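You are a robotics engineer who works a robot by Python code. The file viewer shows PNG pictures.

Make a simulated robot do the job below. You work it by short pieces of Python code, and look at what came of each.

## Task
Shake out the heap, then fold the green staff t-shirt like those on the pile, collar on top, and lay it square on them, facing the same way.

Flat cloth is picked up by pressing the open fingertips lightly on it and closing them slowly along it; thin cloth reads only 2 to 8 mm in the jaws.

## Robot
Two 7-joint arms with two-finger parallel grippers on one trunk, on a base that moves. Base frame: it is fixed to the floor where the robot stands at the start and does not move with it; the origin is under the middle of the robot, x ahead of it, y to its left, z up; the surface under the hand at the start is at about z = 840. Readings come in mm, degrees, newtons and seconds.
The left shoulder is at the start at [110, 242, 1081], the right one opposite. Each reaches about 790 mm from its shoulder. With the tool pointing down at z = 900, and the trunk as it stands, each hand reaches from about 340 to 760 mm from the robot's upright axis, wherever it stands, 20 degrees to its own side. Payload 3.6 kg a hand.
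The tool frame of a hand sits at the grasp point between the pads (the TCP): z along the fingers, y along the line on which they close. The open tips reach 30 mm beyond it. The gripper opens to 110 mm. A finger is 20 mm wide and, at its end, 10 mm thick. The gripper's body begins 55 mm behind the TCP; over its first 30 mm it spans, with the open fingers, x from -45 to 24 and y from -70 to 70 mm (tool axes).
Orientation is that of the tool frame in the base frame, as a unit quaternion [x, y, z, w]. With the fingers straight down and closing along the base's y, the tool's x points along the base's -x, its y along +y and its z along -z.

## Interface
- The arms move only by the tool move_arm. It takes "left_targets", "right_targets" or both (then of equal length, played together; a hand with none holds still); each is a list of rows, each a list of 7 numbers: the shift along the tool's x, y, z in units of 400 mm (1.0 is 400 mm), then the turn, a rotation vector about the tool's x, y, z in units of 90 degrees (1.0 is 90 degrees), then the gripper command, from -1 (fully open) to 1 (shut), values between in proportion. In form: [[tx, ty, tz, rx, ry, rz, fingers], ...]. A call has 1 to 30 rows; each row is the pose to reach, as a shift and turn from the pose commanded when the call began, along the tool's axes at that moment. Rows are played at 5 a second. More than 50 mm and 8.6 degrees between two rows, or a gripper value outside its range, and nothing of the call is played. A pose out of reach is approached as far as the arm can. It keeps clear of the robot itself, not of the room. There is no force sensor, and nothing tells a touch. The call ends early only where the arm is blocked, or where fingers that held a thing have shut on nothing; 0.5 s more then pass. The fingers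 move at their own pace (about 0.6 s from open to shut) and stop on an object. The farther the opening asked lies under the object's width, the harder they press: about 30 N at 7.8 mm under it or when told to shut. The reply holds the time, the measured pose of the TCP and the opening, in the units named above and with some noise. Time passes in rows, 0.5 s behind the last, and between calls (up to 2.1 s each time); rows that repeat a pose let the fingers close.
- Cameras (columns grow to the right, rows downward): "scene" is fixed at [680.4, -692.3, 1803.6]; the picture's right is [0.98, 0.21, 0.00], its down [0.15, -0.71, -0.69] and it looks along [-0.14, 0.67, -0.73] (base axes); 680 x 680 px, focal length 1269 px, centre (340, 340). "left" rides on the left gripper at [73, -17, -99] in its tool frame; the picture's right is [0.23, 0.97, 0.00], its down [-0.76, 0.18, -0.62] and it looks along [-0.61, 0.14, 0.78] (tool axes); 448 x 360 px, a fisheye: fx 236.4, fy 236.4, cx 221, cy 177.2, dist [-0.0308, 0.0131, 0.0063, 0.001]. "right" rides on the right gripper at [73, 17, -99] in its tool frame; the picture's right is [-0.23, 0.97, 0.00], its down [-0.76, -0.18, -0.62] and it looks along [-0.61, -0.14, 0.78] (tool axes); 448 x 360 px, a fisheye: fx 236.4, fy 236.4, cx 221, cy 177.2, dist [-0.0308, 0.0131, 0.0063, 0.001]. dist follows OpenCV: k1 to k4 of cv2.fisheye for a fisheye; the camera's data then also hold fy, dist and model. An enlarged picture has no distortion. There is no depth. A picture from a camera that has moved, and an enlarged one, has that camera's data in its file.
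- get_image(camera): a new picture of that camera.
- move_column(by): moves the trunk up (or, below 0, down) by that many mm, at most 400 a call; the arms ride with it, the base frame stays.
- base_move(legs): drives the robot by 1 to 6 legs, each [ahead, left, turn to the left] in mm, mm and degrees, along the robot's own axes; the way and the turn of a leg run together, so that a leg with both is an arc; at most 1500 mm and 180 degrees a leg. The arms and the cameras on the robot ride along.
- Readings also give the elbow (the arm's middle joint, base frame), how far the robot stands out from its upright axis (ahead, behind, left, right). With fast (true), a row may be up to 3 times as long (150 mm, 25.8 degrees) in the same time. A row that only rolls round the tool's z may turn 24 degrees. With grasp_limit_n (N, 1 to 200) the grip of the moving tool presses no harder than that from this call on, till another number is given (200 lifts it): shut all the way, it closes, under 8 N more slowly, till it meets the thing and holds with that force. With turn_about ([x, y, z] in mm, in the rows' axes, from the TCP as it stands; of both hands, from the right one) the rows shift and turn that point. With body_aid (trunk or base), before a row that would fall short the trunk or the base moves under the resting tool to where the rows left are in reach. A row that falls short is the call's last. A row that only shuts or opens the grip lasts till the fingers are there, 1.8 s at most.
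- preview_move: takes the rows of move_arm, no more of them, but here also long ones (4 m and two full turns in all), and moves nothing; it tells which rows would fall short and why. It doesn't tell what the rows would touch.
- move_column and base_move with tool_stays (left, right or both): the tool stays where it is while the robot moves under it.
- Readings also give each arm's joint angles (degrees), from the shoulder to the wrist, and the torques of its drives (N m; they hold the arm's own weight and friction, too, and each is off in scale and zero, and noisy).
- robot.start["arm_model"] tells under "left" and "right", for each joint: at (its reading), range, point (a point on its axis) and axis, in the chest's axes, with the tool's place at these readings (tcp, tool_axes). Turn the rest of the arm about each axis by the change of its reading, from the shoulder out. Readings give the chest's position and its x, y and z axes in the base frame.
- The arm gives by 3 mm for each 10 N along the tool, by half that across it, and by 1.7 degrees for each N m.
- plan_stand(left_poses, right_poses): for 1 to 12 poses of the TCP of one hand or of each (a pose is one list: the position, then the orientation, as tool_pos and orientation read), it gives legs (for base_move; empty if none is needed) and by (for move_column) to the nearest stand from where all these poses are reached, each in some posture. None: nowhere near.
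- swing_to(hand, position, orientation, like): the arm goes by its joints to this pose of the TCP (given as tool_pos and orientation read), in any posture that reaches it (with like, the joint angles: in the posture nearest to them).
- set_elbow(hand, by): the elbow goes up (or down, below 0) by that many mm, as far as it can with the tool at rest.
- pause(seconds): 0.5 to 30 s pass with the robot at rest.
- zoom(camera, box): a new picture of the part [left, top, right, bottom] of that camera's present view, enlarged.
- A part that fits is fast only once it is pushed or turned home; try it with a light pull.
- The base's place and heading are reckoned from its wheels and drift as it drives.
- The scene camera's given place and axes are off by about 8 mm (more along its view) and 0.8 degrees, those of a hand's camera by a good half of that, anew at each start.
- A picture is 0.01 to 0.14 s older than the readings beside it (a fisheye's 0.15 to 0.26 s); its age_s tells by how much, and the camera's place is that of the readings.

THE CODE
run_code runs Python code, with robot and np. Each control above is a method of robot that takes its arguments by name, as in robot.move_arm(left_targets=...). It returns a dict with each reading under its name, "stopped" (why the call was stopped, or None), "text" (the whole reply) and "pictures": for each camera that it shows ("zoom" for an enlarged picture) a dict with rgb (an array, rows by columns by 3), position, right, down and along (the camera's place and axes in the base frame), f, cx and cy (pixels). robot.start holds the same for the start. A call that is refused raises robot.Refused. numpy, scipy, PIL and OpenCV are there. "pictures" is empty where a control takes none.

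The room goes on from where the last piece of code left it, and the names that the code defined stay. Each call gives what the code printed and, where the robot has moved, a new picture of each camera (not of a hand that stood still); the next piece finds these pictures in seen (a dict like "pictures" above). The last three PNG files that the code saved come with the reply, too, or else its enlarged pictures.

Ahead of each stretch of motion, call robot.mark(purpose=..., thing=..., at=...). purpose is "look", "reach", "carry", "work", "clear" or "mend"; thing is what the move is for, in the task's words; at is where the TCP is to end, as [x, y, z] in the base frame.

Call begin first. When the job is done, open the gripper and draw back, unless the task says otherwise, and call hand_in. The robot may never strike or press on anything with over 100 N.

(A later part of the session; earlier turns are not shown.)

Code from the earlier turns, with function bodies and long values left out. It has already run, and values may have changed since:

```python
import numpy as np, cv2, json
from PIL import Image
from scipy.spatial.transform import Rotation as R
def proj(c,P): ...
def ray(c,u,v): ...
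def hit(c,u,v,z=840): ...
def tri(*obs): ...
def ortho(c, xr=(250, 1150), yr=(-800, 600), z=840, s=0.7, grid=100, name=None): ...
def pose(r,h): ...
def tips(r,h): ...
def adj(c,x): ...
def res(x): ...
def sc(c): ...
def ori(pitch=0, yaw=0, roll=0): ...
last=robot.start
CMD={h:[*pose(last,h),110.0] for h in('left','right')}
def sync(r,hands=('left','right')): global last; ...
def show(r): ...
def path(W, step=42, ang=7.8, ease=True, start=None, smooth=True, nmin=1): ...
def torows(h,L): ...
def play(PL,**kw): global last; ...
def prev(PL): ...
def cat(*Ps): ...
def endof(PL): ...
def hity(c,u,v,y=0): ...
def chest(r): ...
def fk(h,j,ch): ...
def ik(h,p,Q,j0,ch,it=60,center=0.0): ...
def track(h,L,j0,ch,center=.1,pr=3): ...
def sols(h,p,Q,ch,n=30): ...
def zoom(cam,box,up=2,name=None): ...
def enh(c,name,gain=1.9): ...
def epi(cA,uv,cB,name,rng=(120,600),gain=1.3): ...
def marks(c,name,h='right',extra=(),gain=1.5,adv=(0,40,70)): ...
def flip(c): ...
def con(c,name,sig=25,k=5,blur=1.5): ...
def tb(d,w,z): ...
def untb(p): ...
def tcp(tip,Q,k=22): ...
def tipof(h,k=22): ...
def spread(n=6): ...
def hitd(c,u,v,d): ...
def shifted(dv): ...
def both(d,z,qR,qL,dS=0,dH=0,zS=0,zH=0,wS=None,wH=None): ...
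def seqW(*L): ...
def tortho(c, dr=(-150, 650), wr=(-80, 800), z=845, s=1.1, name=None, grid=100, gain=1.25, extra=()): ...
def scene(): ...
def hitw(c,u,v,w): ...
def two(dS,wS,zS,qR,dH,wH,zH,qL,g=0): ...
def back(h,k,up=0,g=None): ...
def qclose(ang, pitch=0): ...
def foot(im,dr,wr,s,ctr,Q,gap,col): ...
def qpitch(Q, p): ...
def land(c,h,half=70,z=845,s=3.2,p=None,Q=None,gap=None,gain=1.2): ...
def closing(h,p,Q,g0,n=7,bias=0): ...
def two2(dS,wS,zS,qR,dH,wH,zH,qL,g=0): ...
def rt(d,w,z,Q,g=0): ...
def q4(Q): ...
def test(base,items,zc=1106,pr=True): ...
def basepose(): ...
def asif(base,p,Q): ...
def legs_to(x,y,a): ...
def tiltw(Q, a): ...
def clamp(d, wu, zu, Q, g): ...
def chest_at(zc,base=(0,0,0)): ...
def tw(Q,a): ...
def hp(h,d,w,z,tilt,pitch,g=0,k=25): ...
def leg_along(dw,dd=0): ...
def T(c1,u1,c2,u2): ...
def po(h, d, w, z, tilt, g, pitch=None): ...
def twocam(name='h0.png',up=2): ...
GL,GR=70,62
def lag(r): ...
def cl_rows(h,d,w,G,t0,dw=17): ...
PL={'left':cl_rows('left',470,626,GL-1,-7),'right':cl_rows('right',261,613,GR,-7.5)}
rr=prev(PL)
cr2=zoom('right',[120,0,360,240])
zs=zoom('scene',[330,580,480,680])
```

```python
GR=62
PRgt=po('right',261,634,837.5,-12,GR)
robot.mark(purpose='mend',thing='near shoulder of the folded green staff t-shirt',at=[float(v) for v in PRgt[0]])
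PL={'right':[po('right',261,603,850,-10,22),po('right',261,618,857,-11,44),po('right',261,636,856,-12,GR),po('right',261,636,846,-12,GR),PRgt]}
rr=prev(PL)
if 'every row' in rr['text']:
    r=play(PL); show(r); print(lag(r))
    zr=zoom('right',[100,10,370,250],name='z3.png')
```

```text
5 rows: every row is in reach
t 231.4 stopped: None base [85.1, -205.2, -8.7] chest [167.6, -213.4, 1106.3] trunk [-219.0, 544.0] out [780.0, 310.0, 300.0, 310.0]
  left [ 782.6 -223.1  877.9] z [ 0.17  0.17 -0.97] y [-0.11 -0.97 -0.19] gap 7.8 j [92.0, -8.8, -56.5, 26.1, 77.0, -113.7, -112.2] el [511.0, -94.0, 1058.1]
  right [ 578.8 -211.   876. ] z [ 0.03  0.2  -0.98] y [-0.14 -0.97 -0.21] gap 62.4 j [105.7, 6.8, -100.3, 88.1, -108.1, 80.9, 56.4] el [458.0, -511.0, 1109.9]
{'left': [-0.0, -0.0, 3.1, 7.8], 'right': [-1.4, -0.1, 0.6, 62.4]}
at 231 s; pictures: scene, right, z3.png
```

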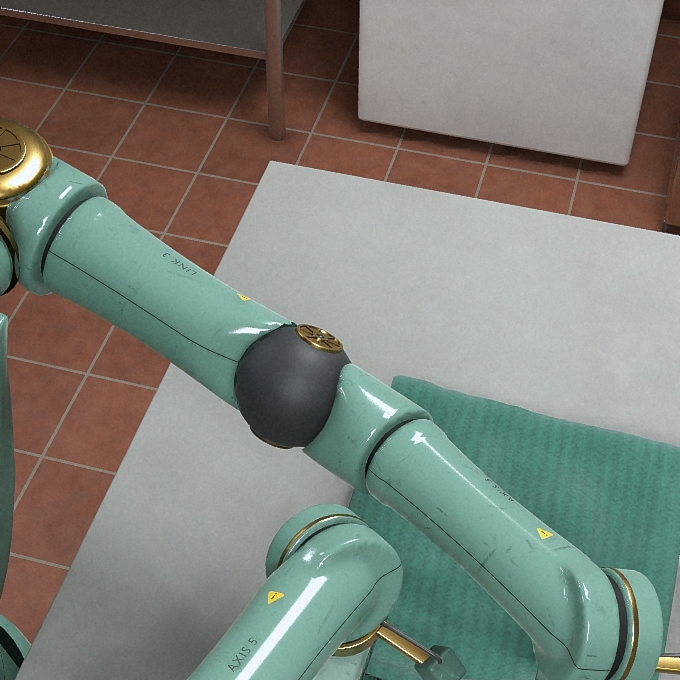

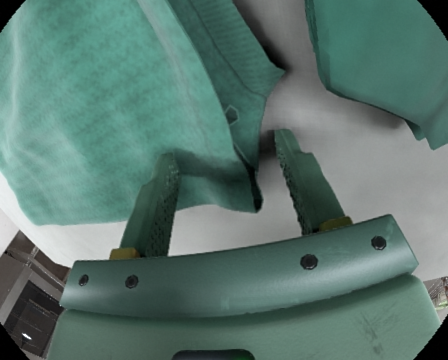

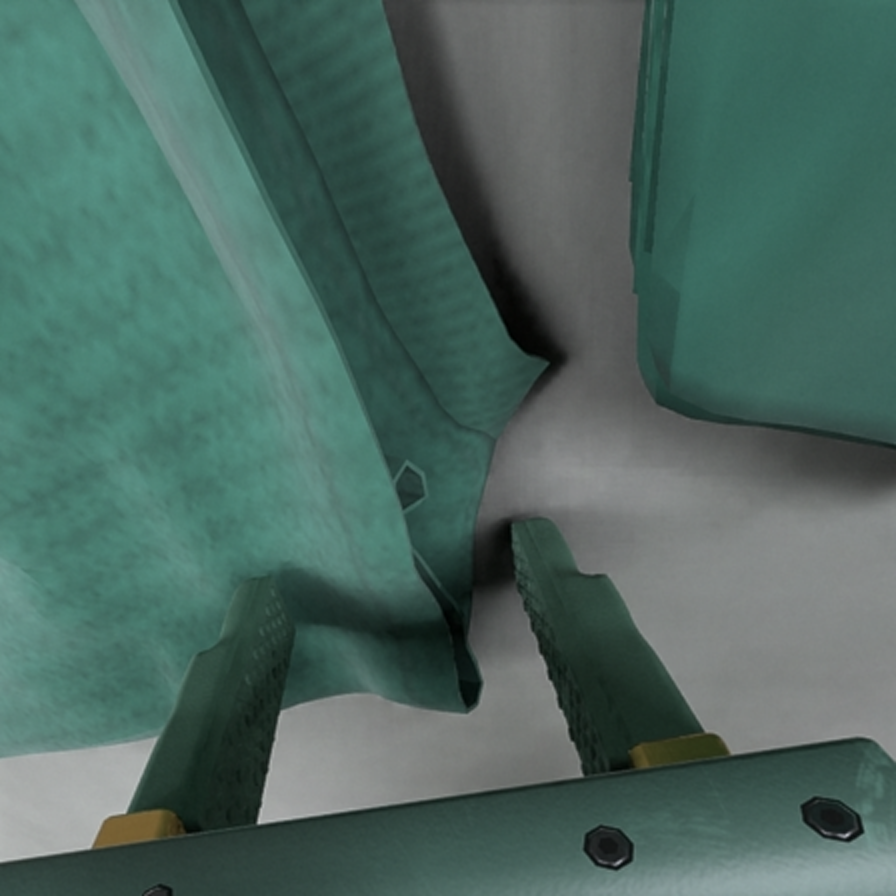

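```python
r=play({'right':[po('right',261,632,834.8,-10,GR)]}); print(lag(r), r['right_joint torques'])
zr=zoom('right',[200,90,310,200],name='z3.png')
```

```text
{'left': [-0.4, -0.4, 3.0, 7.8], 'right': [-1.0, -1.0, 3.1, 62.4]} [14.88, -1.22, 5.81, -0.28, -0.12, -0.55, -0.06]
at 233 s; pictures: scene, z3.png
```

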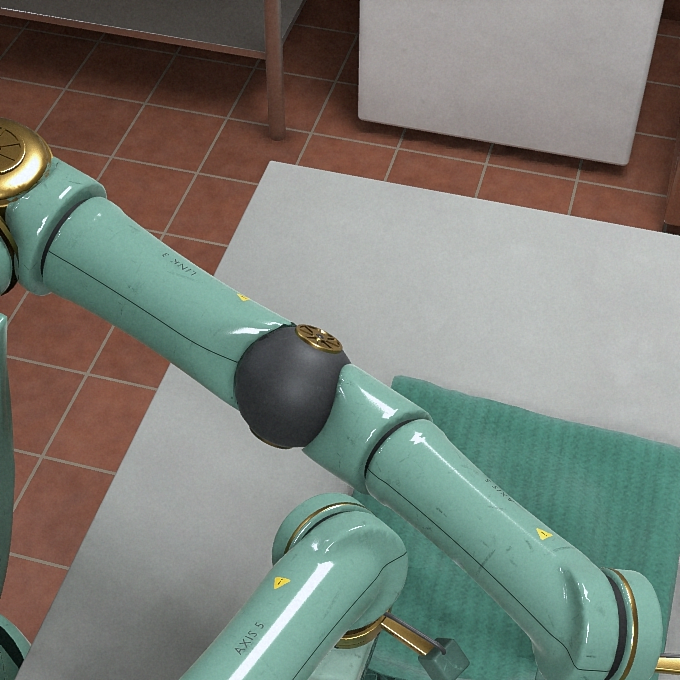

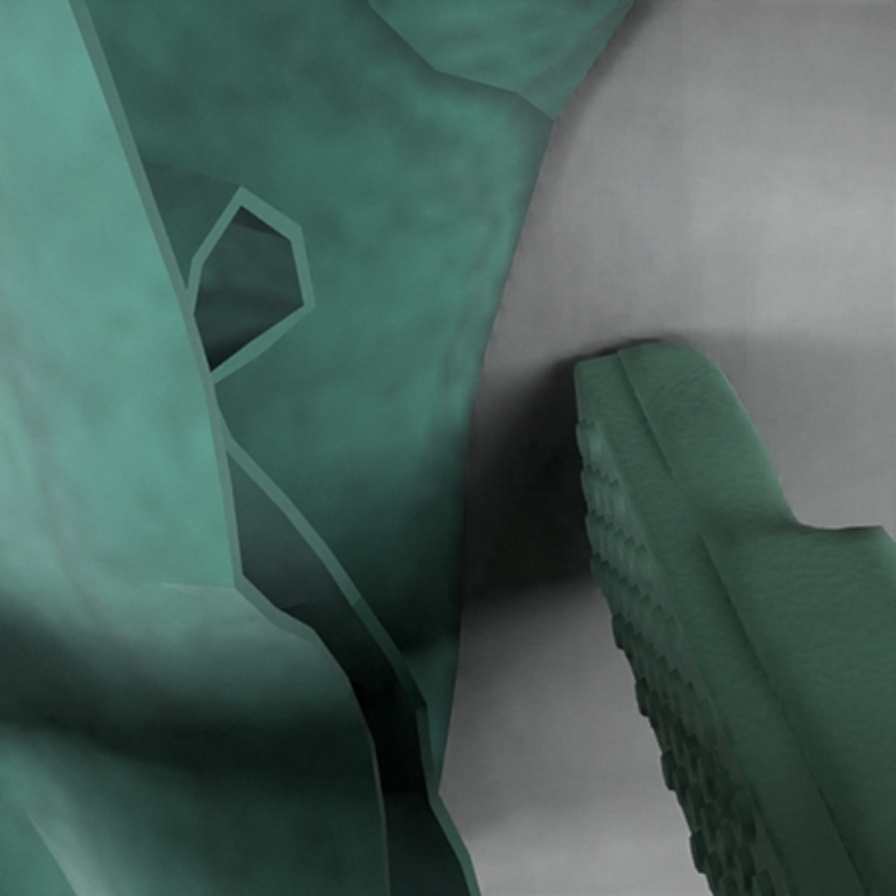

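```python
rows=[po('right',261,w,z,t,g) for w,z,t,g in((626,834.5,-9,55),(624,834.5,-9.8,47),(622,834.5,-11,39),(620,834.5,-12.5,31),(618,835,-13.5,23),(616,837,-13,15))]
p,Q,_=po('right',261,614,840.5,-12,9); rows+=[(p,Q,0),(p,Q,0)]
PL={'right':rows}
rr=prev(PL)
if 'every row' in rr['text']:
    r=play(PL); show(r); print(lag(r))
    zr=zoom('right',[130,10,350,230],name='z3.png')
```

```text
8 rows: every row is in reach
t 234.5 stopped: None base [85.2, -205.2, -8.7] chest [167.2, -213.1, 1106.4] trunk [-219.0, 544.0] out [780.0, 310.0, 300.0, 320.0]
  left [ 782.2 -223.1  877.8] z [ 0.17  0.17 -0.97] y [-0.11 -0.97 -0.19] gap 7.8 j [92.0, -8.8, -56.5, 26.1, 77.0, -113.6, -112.2] el [511.0, -94.0, 1058.1]
  right [ 577.  -215.3  875.9] z [ 0.03  0.21 -0.98] y [-0.14 -0.97 -0.22] gap 6.7 j [105.5, 8.2, -100.0, 89.4, -108.2, 80.3, 56.6] el [456.9, -517.9, 1109.0]
{'left': [-0.4, -0.0, 3.0, 7.8], 'right': [-0.8, 1.3, 3.0, 6.7]}
at 235 s; pictures: scene, right, z3.png
```

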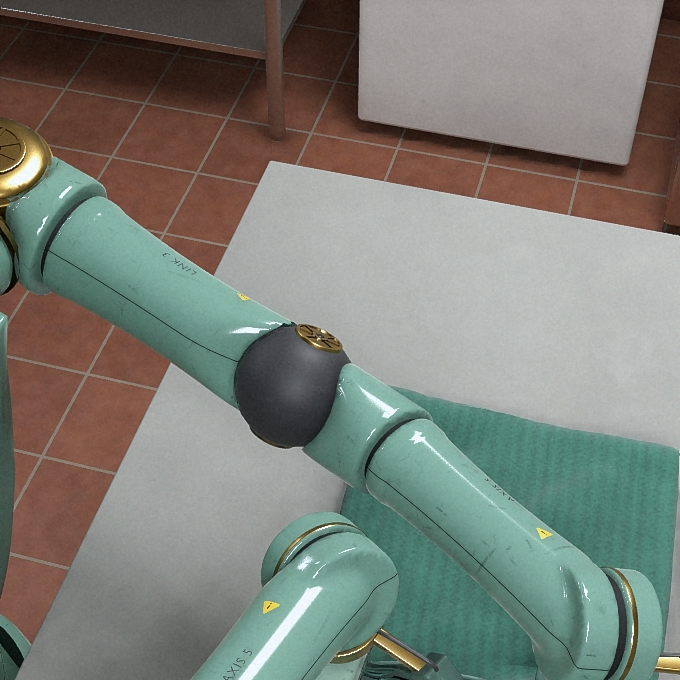

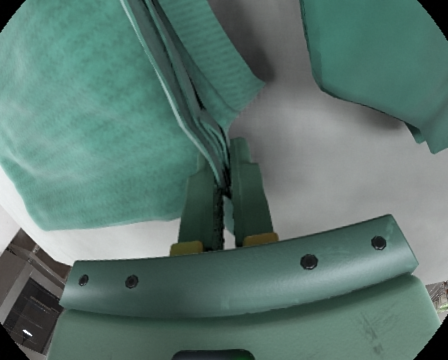

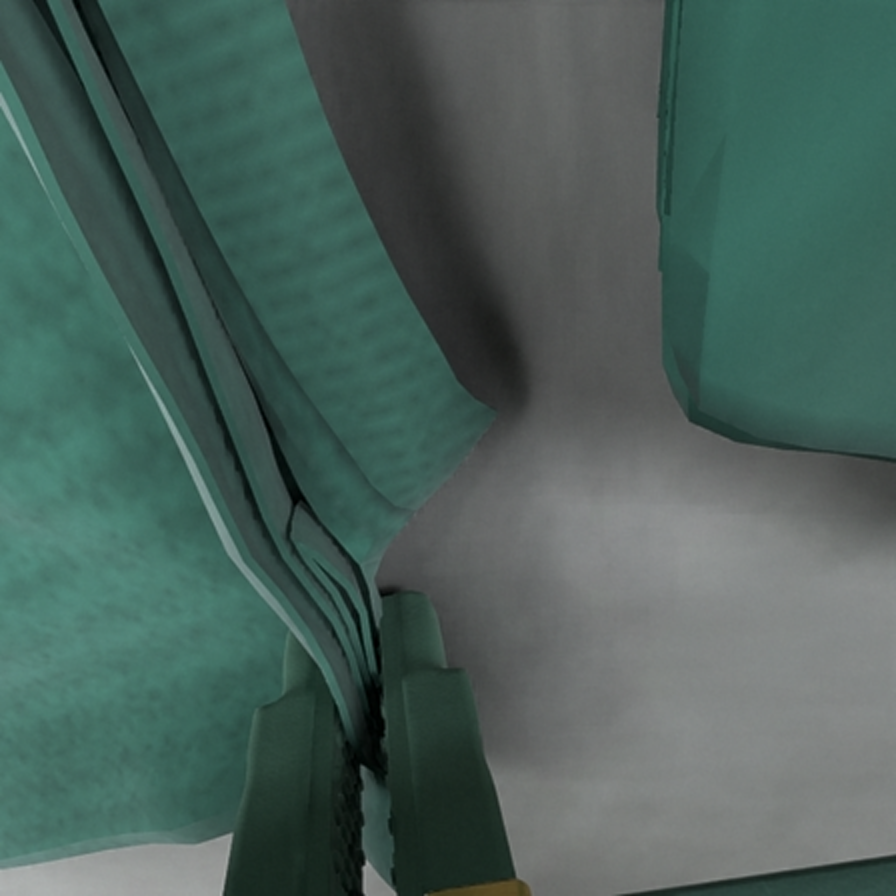

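```python
Q0h=ori(0,-8.5,180)
def bar(cx,cy,z,psi,tau,dz=0,half=103,dn=0,g=0,outL=0,outR=0):
    # tips of both hands; psi: heading from right to left hand; tau: tips lean to the shirt's front; dz: left lower by; dn: left farther to the front by
    u=np.array([np.cos(np.radians(psi)),np.sin(np.radians(psi)),0]); n=np.array([u[1],-u[0],0])
    out={}
    for h,s,o in(('left',1,outL),('right',-1,outR)):
        Q=R.from_rotvec(-u*np.radians(tau))*R.from_rotvec(n*np.radians(o*s))*R.from_euler('z',psi+8.5,degrees=True)*Q0h
        tip=np.array([cx,cy,z])+s*half*u+s*np.array([0,0,-dz/2])+s*n*dn/2
        out[h]=(tip-Q.apply([0,0,30]),Q,g)
    return out
def W(*bs): return {h:[b[h] for b in bs] for h in('left','right')}
b=bar(682,-213,846,-8.5,-10,dn=-18,outL=9)
for h in b: print(h,np.round(b[h][0]),np.round(b[h][1].apply([0,0,1]),2),np.round(CMD[h][0]),np.round(CMD[h][1].apply([0,0,1]),2), np.round(np.degrees((b[h][1].inv()*CMD[h][1]).magnitude()),1))
LIFT=[bar(684,-190,945,-8.5,-4,dz=8,dn=-10,outL=9),bar(668,-160,1050,8,8,dz=13,outL=9),bar(655,-170,1145,34,25,dz=13,outL=6),bar(665,-230,1192,60,45,dz=13,outL=4),bar(720,-305,1198,81,60,dz=13,outL=2)]
PL=path(W(*LIFT),step=30,ang=6); rr=prev(PL)
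ch=(np.array(last['chest position']),np.array(last['chest axes']).T)
for h in PL: track(h,PL[h],last[h+'_joint angles'],ch,pr=3)
```

```text
left [ 780. -224.  875.] [ 0.18  0.15 -0.97] [ 783. -223.  875.] [ 0.16  0.16 -0.97] 2.3
right [ 578. -212.  876.] [ 0.03  0.17 -0.98] [ 578. -217.  873.] [ 0.03  0.21 -0.98] 2.1
24 rows: every row is in reach
0 [ 783. -222.  887.] [  93.   -7.  -58.   28.   81. -114. -112.] 0.0 0.0 el [ 513.  -87. 1062.]
3 [ 782. -204.  964.] [  98.    2.  -60.   42.   99. -125. -103.] 0.0 0.0 el [ 529.  -38. 1088.]
6 [ 772. -162. 1041.] [ 107.   15.  -68.   54.  119. -127.  -87.] 0.0 0.0 el [ 534.   29. 1132.]
9 [ 755. -125. 1109.] [ 115.   26.  -73.   65.  130. -122.  -72.] 0.0 0.0 el [ 521.   89. 1171.]
12 [ 734. -104. 1160.] [ 120.   34.  -73.   74.  132. -116.  -57.] 0.0 0.0 el [ 502.  132. 1191.]
15 [ 711. -111. 1191.] [ 123.   39.  -73.   88.  124. -108.  -39.] 0.0 0.0 el [ 488.  158. 1198.]
18 [ 697. -132. 1207.] [ 125.   40.  -74.   98.  111. -102.  -18.] 0.0 0.0 el [ 484.  162. 1204.]
21 [ 703. -174. 1207.] [ 126.   32.  -79.  102.   96. -104.    6.] 0.0 0.0 el [ 496.  125. 1215.]
23 [ 710. -200. 1206.] [ 126.   26.  -82.  100.   90. -107.   16.] 0.0 0.0 el [ 503.   94. 1221.]
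0 [ 579. -211.  887.] [ 107.    6. -100.   88. -107.   83.   56.] 0.0 0.0 el [ 458. -508. 1118.]
3 [ 581. -183.  971.] [ 118.   -2.  -98.   78. -102.   97.   49.] 0.0 0.0 el [ 453. -459. 1178.]
6 [ 570. -172. 1053.] [130. -10. -99.  67. -99. 112.  27.] 0.0 0.0 el [ 430. -413. 1235.]
9 [ 564. -178. 1122.] [ 141.  -15. -102.   59. -102.  126.    1.] 0.0 0.0 el [ 397. -381. 1279.]
12 [ 563. -211. 1173.] [ 150.  -12. -104.   63. -107.  130.  -19.] 0.0 0.0 el [ 372. -393. 1314.]
15 [ 571. -254. 1204.] [ 153.   -4. -102.   76. -115.  125.  -27.] 0.0 0.0 el [ 357. -437. 1336.]
18 [ 595. -309. 1220.] [ 153.    8. -101.   90. -124.  116.  -33.] 0.0 0.0 el [ 351. -502. 1337.]
21 [ 646. -372. 1220.] [ 148.   23. -102.  100. -134.   98.  -35.] 0.0 0.0 el [ 350. -581. 1307.]
23 [ 678. -403. 1220.] [ 144.   29. -103.  100. -136.   86.  -38.] 0.0 0.0 el [ 349. -612. 1286.]
at 235 s; pictures: scene
```

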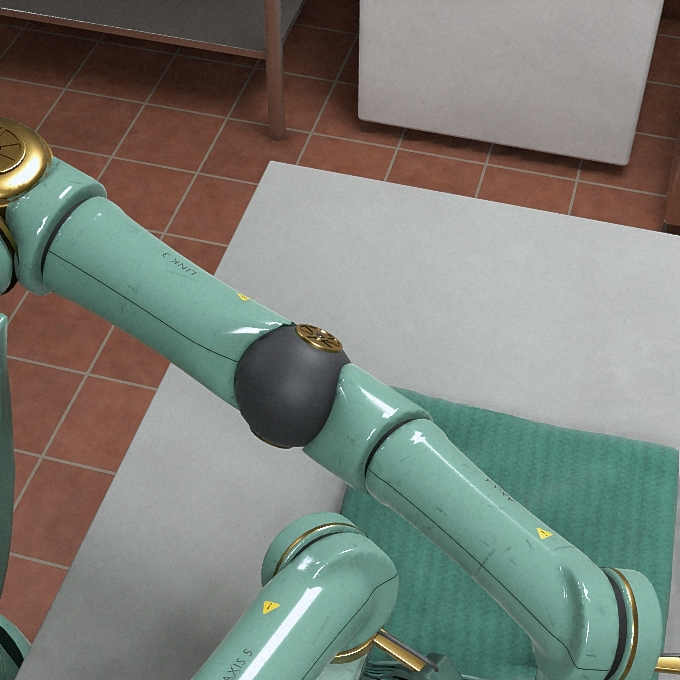

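```python
B1=bar(684,-185,965,-8.5,-3,dz=9,dn=-9,outL=9)
robot.mark(purpose='carry',thing='folded green staff t-shirt',at=[float(v) for v in B1['right'][0]])
PL=path(W(B1),step=28,ang=6); rr=prev(PL)
if 'every row' in rr['text']:
    r=play(PL); show(r); print(lag(r))
    zs=zoom('scene',[300,440,680,680]); Image.fromarray(np.clip(zs['rgb']*1.3,0,255).astype(np.uint8)).save('z1.png')
    zl=zoom('left',[100,30,370,270],name='z2.png'); zr=zoom('right',[100,0,370,250],name='z3.png')
```

```text
6 rows: right hand would fall short: row 6 (row 6: the arm would meet the other arm; short by 11.0 mm and 1.0 degrees; the last pose is in reach with the trunk moved by -100.0 mm; with body_aid the robot looks for a place from which the rows are in reach)
at 235 s; pictures: scene
```

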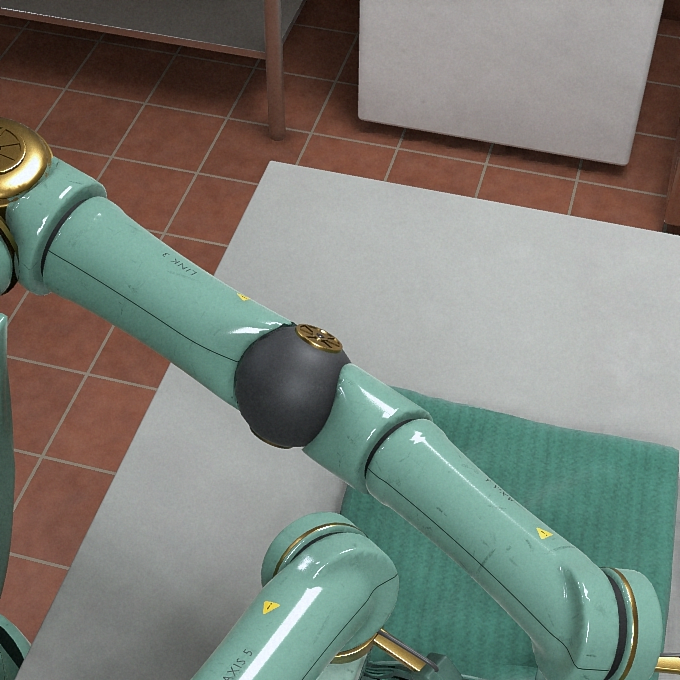

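```python
B1=bar(680,-185,965,0,-6,dz=9,dn=-6,outL=9)
REST=[bar(666,-165,1060,16,6,dz=13,outL=9),bar(655,-175,1148,38,24,dz=13,outL=6),bar(665,-232,1192,61,44,dz=13,outL=4),bar(720,-305,1198,81,58,dz=13,outL=2)]
r0=prev(path(W(B1,*REST),step=30,ang=6))
robot.mark(purpose='carry',thing='folded green staff t-shirt',at=[float(v) for v in B1['right'][0]])
PL=path(W(B1),step=28,ang=6); rr=prev(PL)
if 'every row' in rr['text'] and 'every row' in r0['text']:
    r=play(PL); show(r); print(lag(r))
    zs=zoom('scene',[300,440,680,680]); Image.fromarray(np.clip(zs['rgb']*1.3,0,255).astype(np.uint8)).save('z1.png')
    zl=zoom('left',[100,30,370,270],name='z2.png'); zr=zoom('right',[100,0,370,250],name='z3.png')
```

```text
24 rows: every row is in reach
6 rows: every row is in reach
t 236.8 stopped: None base [85.2, -205.2, -8.7] chest [168.5, -213.2, 1106.2] trunk [-219.0, 544.0] out [760.0, 310.0, 310.0, 300.0]
  left [ 778.6 -185.2  989.7] z [ 0.16  0.1  -0.98] y [-0.   -0.99 -0.1 ] gap 7.0 j [95.7, 1.0, -46.4, 45.3, 95.4, -141.8, -87.6] el [529.1, -40.0, 1081.1]
  right [ 577.2 -191.2  999.5] z [ 0.    0.1  -0.99] y [-0.   -0.99 -0.1 ] gap 6.2 j [121.3, -0.1, -96.7, 79.5, -98.8, 97.7, 39.6] el [449.0, -471.1, 1194.9]
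{'left': [0.3, -0.1, -0.3, 7.0], 'right': [0.2, -0.1, 0.2, 6.2]}
at 237 s; pictures: scene, right, left, z1.png, z2.png, z3.png
```

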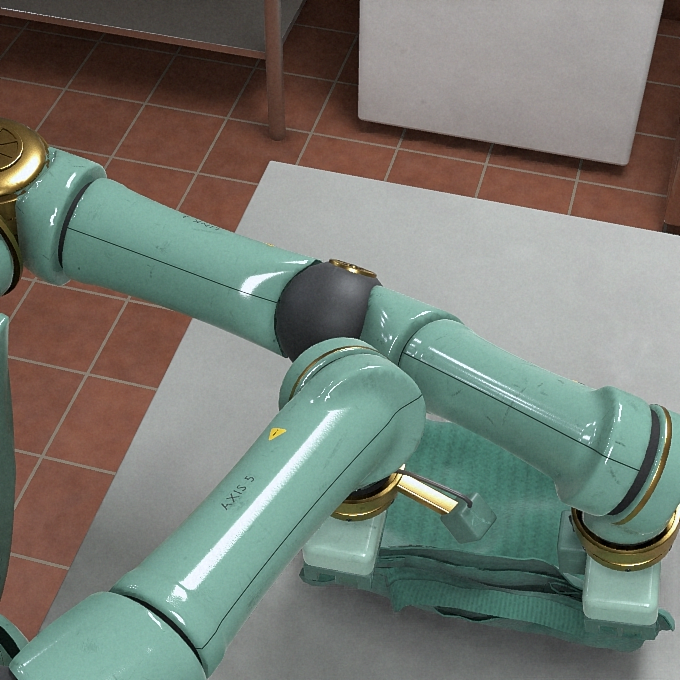

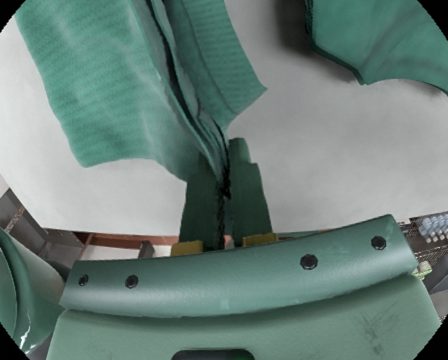

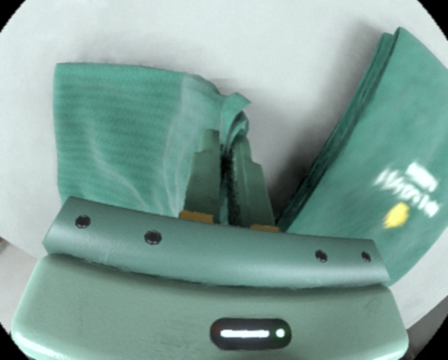

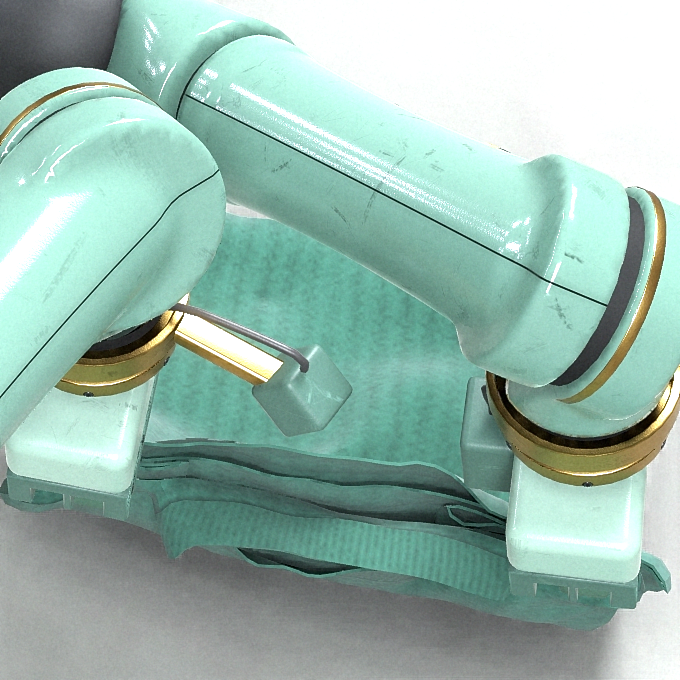

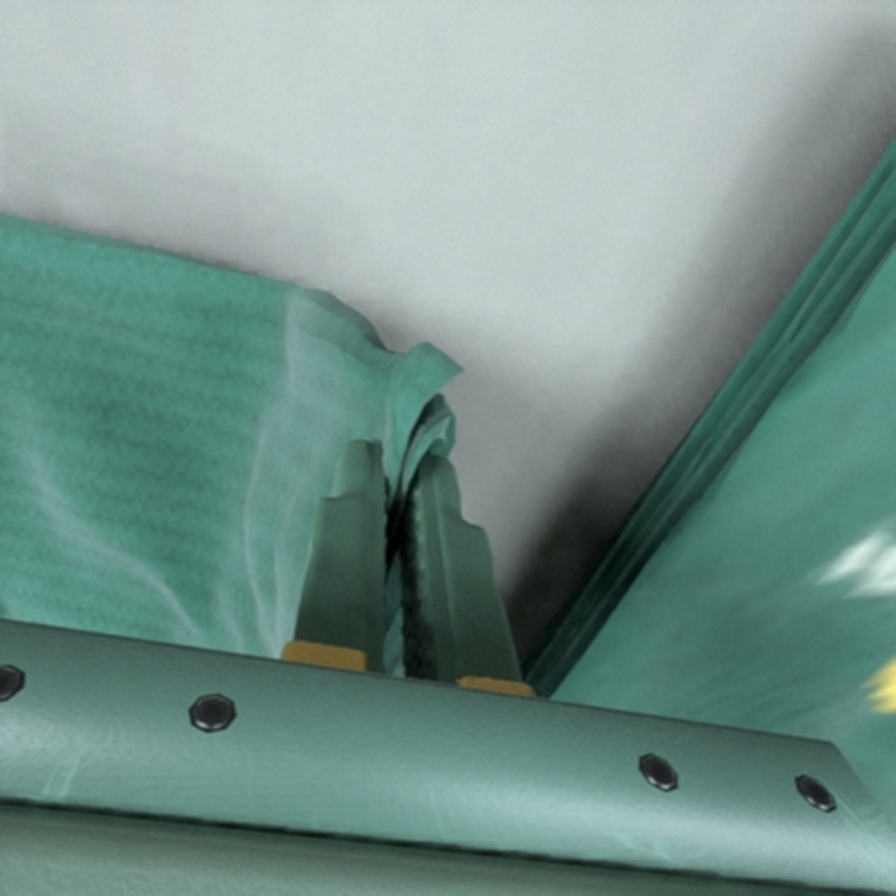

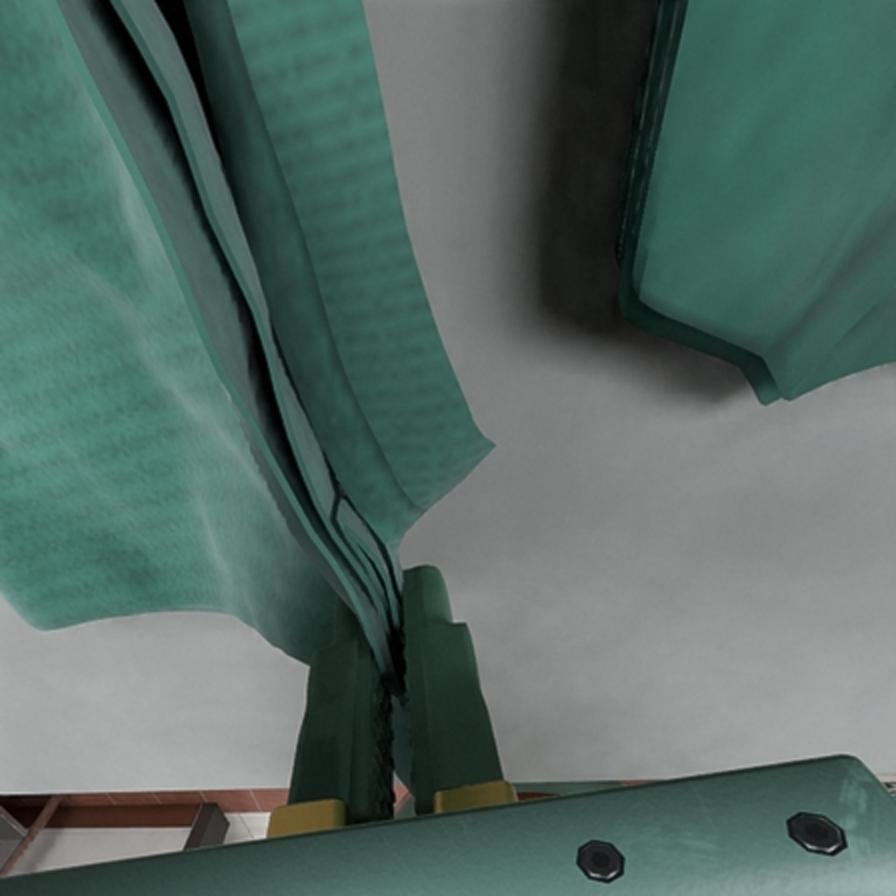

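```python
PA=zoom('left',[248,0,448,300]); PB=zoom('right',[270,0,448,130])
Image.fromarray(np.hstack([ortho(PA,(540,1000),(-640,-220),z=878,s=1.6,grid=50),ortho(PB,(540,1000),(-640,-220),z=878,s=1.6,grid=50)])).save('o1.png')
robot.mark(purpose='carry',thing='folded green staff t-shirt',at=[float(v) for v in REST[-1]['right'][0]])
PL=path(W(*REST),step=26,ang=5.2); rr=prev(PL)
if 'every row' in rr['text']:
    r=play(PL); show(r); print(lag(r)); L,Rr=twocam()
```

```text
22 rows: every row is in reach
t 242.0 stopped: None base [85.1, -205.2, -8.7] chest [168.4, -213.3, 1106.1] trunk [-219.0, 544.0] out [650.0, 310.0, 410.0, 430.0]
  left [ 710.2 -200.8 1207. ] z [ 0.84 -0.1  -0.53] y [ 0.52 -0.09  0.85] gap 6.7 j [114.2, 22.4, -64.9, 98.5, 89.7, -123.3, 15.5] el [525.0, 72.0, 1171.1]
  right [ 679.  -403.3 1220.2] z [ 0.84 -0.14 -0.53] y [ 0.53 -0.08  0.85] gap 5.9 j [151.1, 26.5, -111.0, 98.3, -126.2, 79.1, -35.9] el [333.9, -599.1, 1310.9]
{'left': [-0.6, -0.5, -0.4, 6.7], 'right': [0.2, -0.5, -0.2, 5.9]}
at 242 s; pictures: scene, right, left, o1.png, h0.png
```

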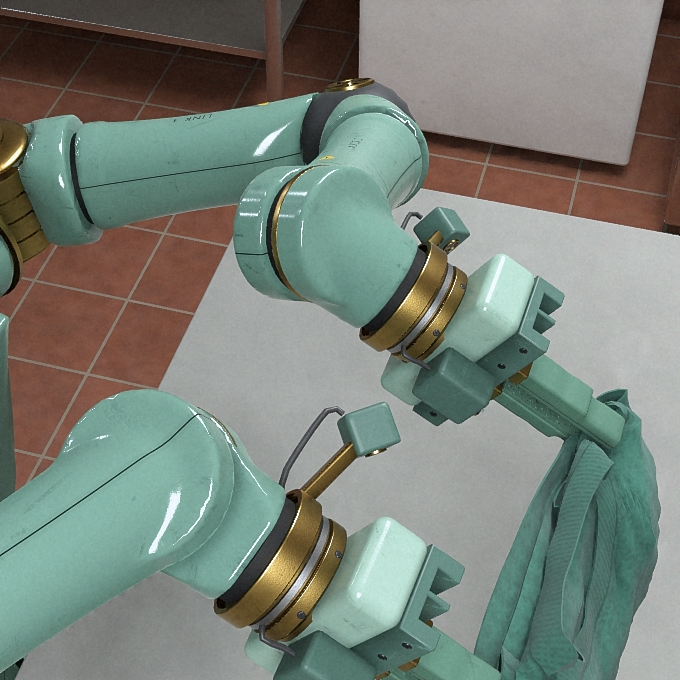

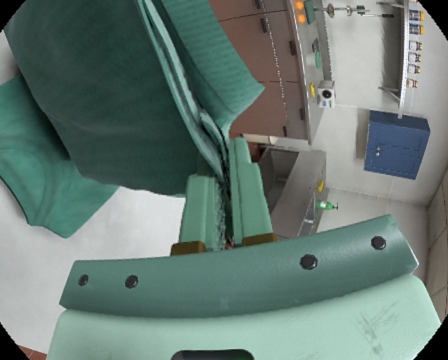

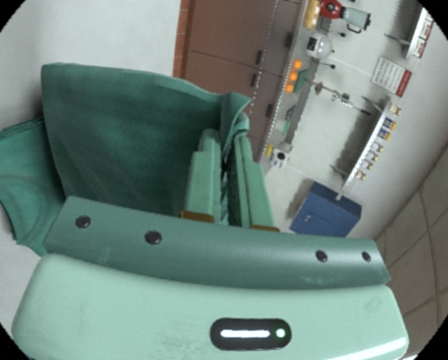

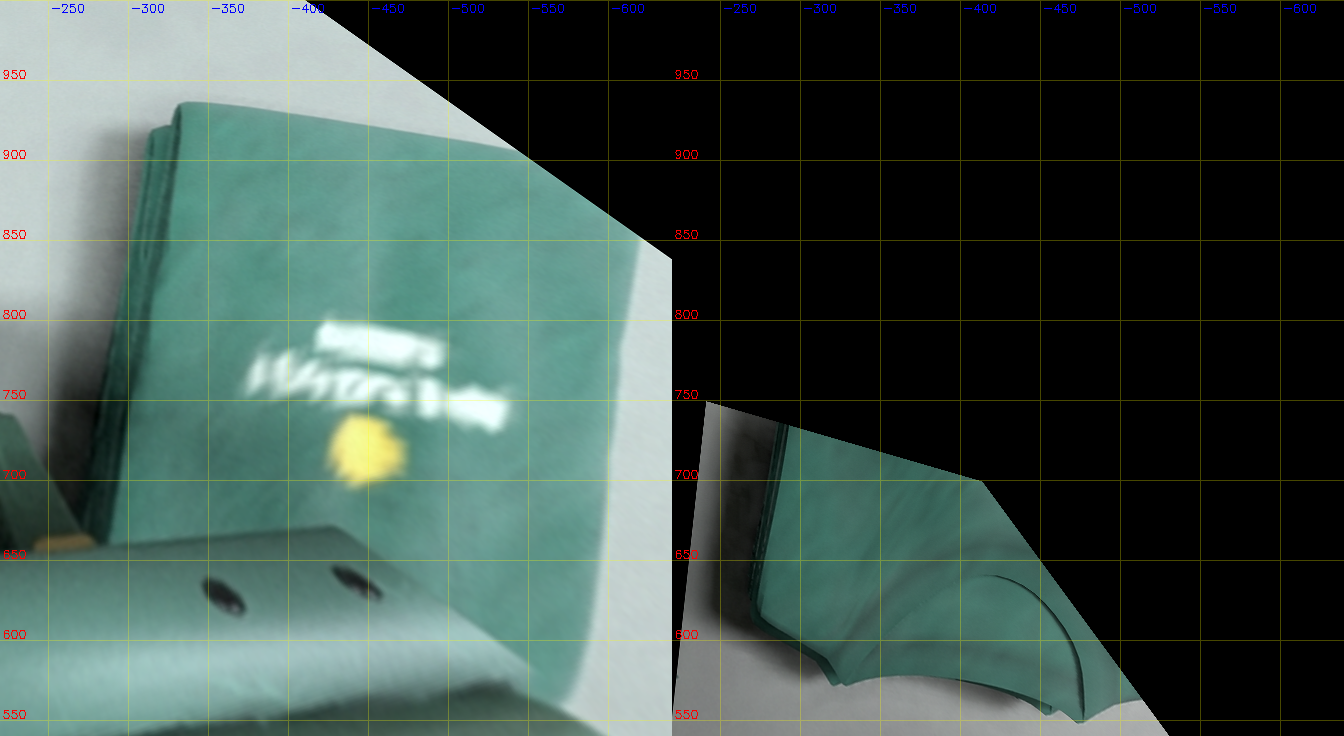

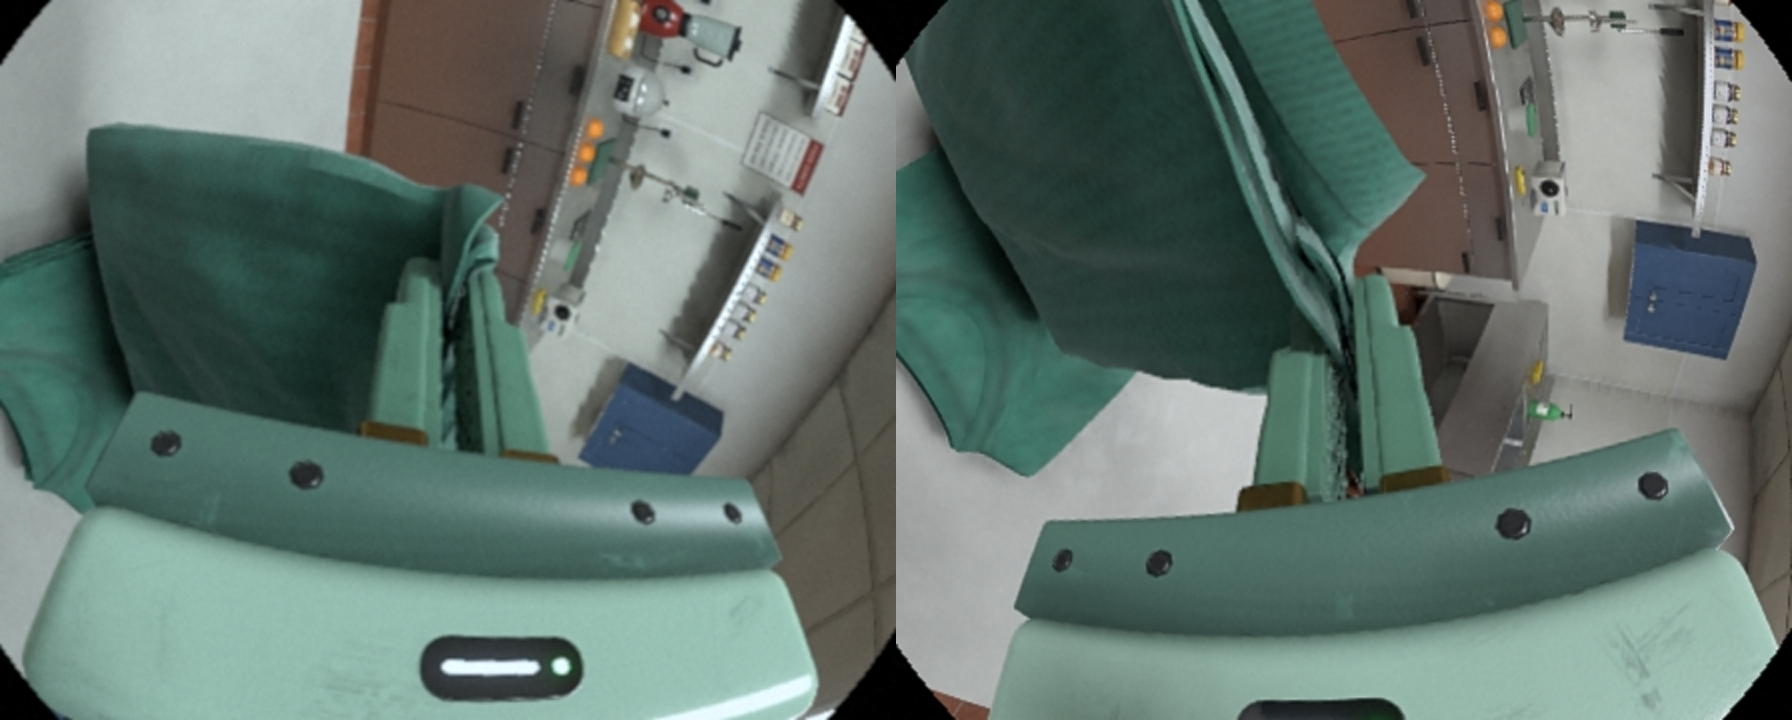

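```python
PC=zoom('left',[0,50,100,260]); PD=zoom('right',[0,50,130,250])
ims=[ortho(c,(520,800),(-620,-220),z=878,s=1.7,grid=50) for c in(PB,PC,PD,PA)]
Image.fromarray(np.clip(np.vstack([np.hstack(ims[:2]),np.hstack(ims[2:])])*1.35,0,255).astype(np.uint8)).save('o1.png')
for c in(PA,PB,PC,PD): print(np.round(c['position']))
```

```text
[ 836. -180. 1100.]
[ 650. -218. 1096.]
[ 628. -117. 1246.]
[ 617. -318. 1287.]
at 243 s; pictures: o1.png
```

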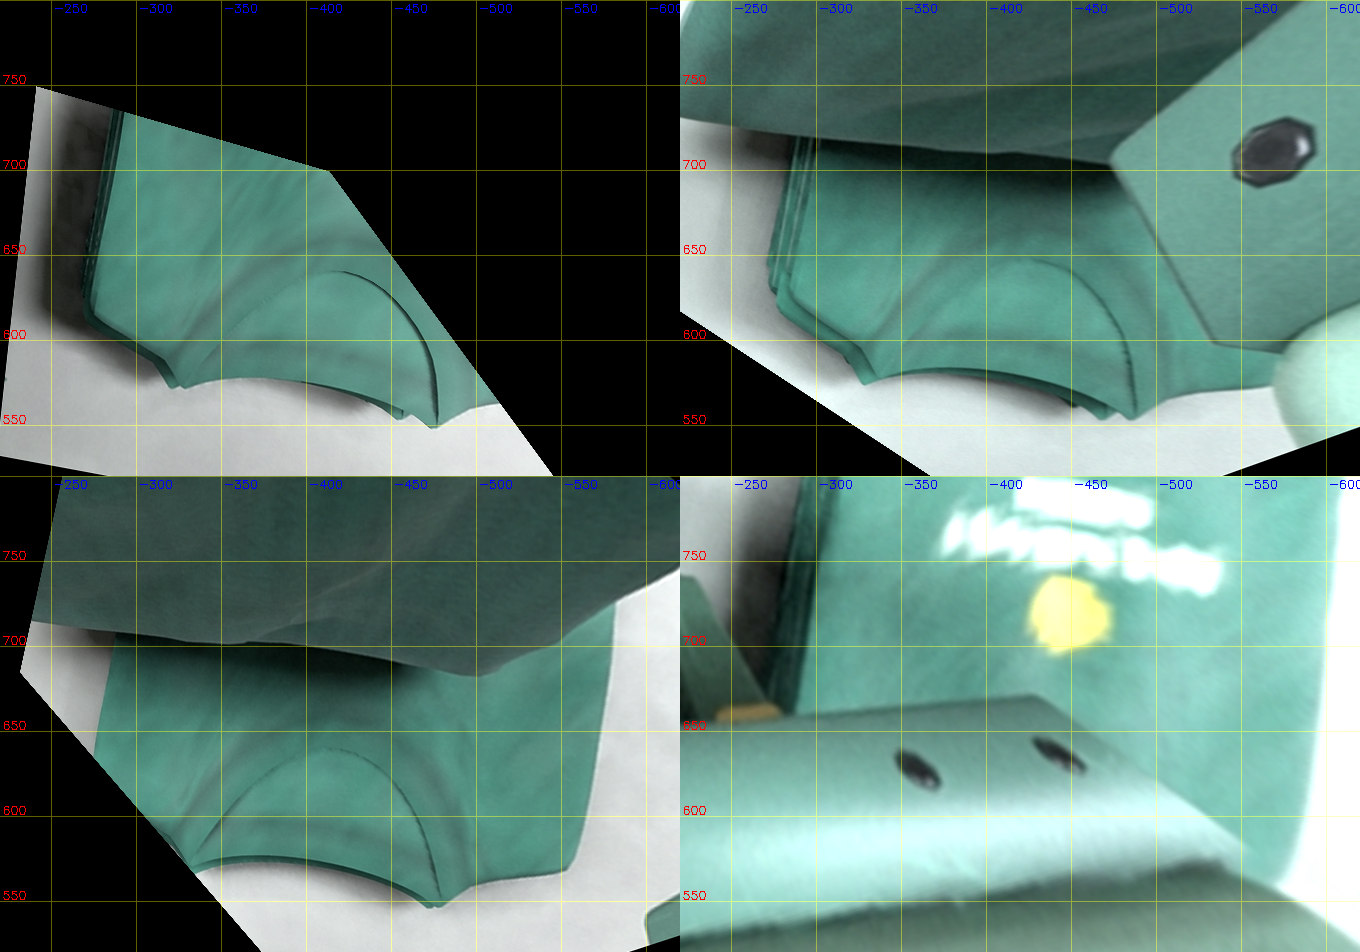

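```python
PE=zoom('left',[20,30,280,290]); PF=zoom('right',[0,0,260,260])
def vortho(c,c0,psi,off,ur=(-190,190),zr_=(870,1250),s=1.7,gain=1.6):
    u=np.array([np.cos(np.radians(psi)),np.sin(np.radians(psi)),0]); n=np.array([u[1],-u[0],0])
    Wd=int((ur[1]-ur[0])*s); Hh=int((zr_[1]-zr_[0])*s)
    U,Z=np.meshgrid(ur[1]-(np.arange(Wd)+.5)/s,zr_[1]-(np.arange(Hh)+.5)/s)
    P=np.array([c0[0],c0[1],0])+n*off+U[...,None]*u+Z[...,None]*np.array([0,0,1.])
    uv=proj(c,P).astype(np.float32); im=cv2.remap(np.ascontiguousarray(c['rgb']),uv[...,0],uv[...,1],cv2.INTER_CUBIC)
    im=np.clip(im*gain,0,255).astype(np.uint8); ov=im.copy()
    for z in range(900,zr_[1],50): cv2.line(ov,(0,int((zr_[1]-z)*s)),(Wd,int((zr_[1]-z)*s)),(255,255,0),1); cv2.putText(im,str(z),(2,int((zr_[1]-z)*s)-2),0,.45,(255,0,0),1)
    for q in range(-150,151,50): cv2.line(ov,(int((ur[1]-q)*s),0),(int((ur[1]-q)*s),Hh),(255,255,0),1); cv2.putText(im,str(q),(int((ur[1]-q)*s)+2,12),0,.45,(0,0,255),1)
    return cv2.addWeighted(im,.75,ov,.25,0)
Image.fromarray(np.hstack([vortho(c,(720,-305),81,0) for c in(PE,PF)])).save('o1.png')
zs=zoom('scene',[460,370,680,680]); Image.fromarray(np.clip(zs['rgb']*1.3,0,255).astype(np.uint8)).save('z1.png')
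```

```text
at 243 s; pictures: o1.png, z1.png
```

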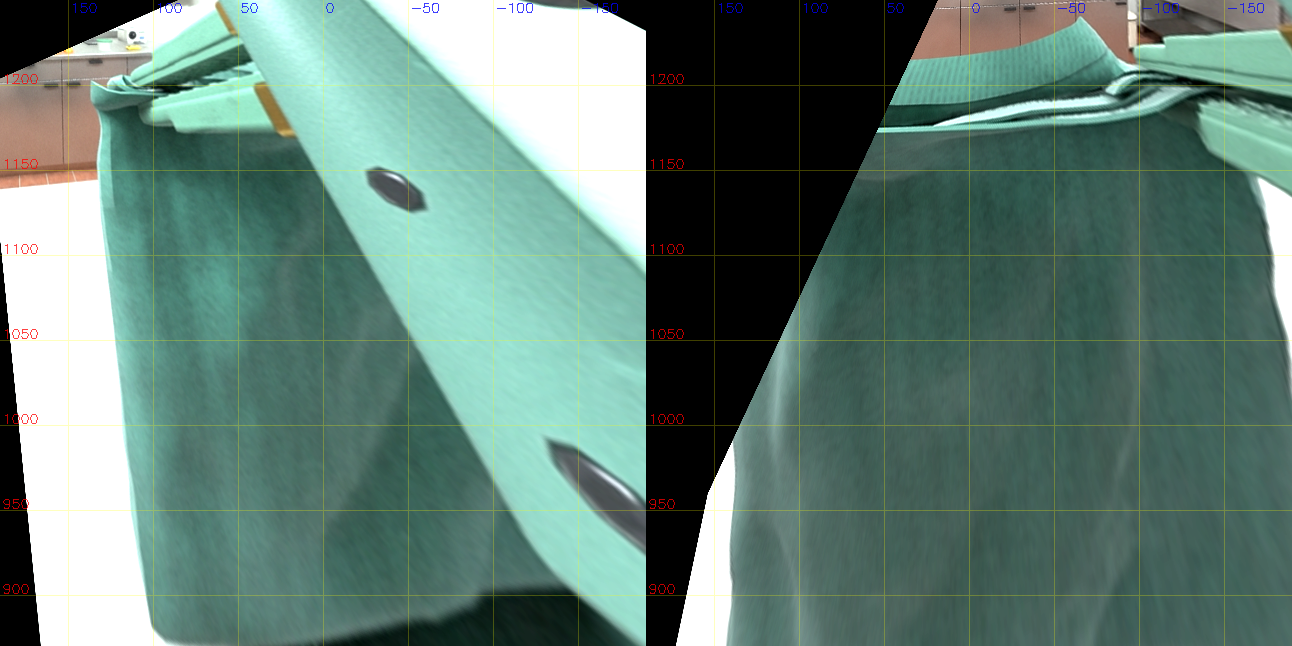

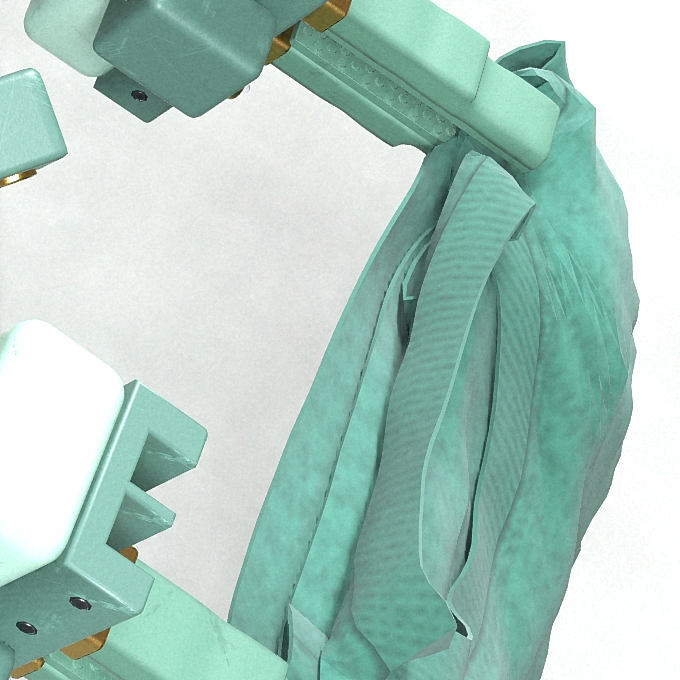

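```python
Image.fromarray(np.hstack([vortho(c,(720,-305),81,-14,ur=(-200,170),zr_=(850,1230)) for c in(PE,PF)])).save('o1.png')
Image.fromarray(np.clip(PF['rgb']*1.7,0,255).astype(np.uint8)).save('z3.png')
Image.fromarray(np.clip(PE['rgb']*1.5,0,255).astype(np.uint8)).save('z2.png')
```

```text
at 243 s; pictures: o1.png, z3.png, z2.png
```

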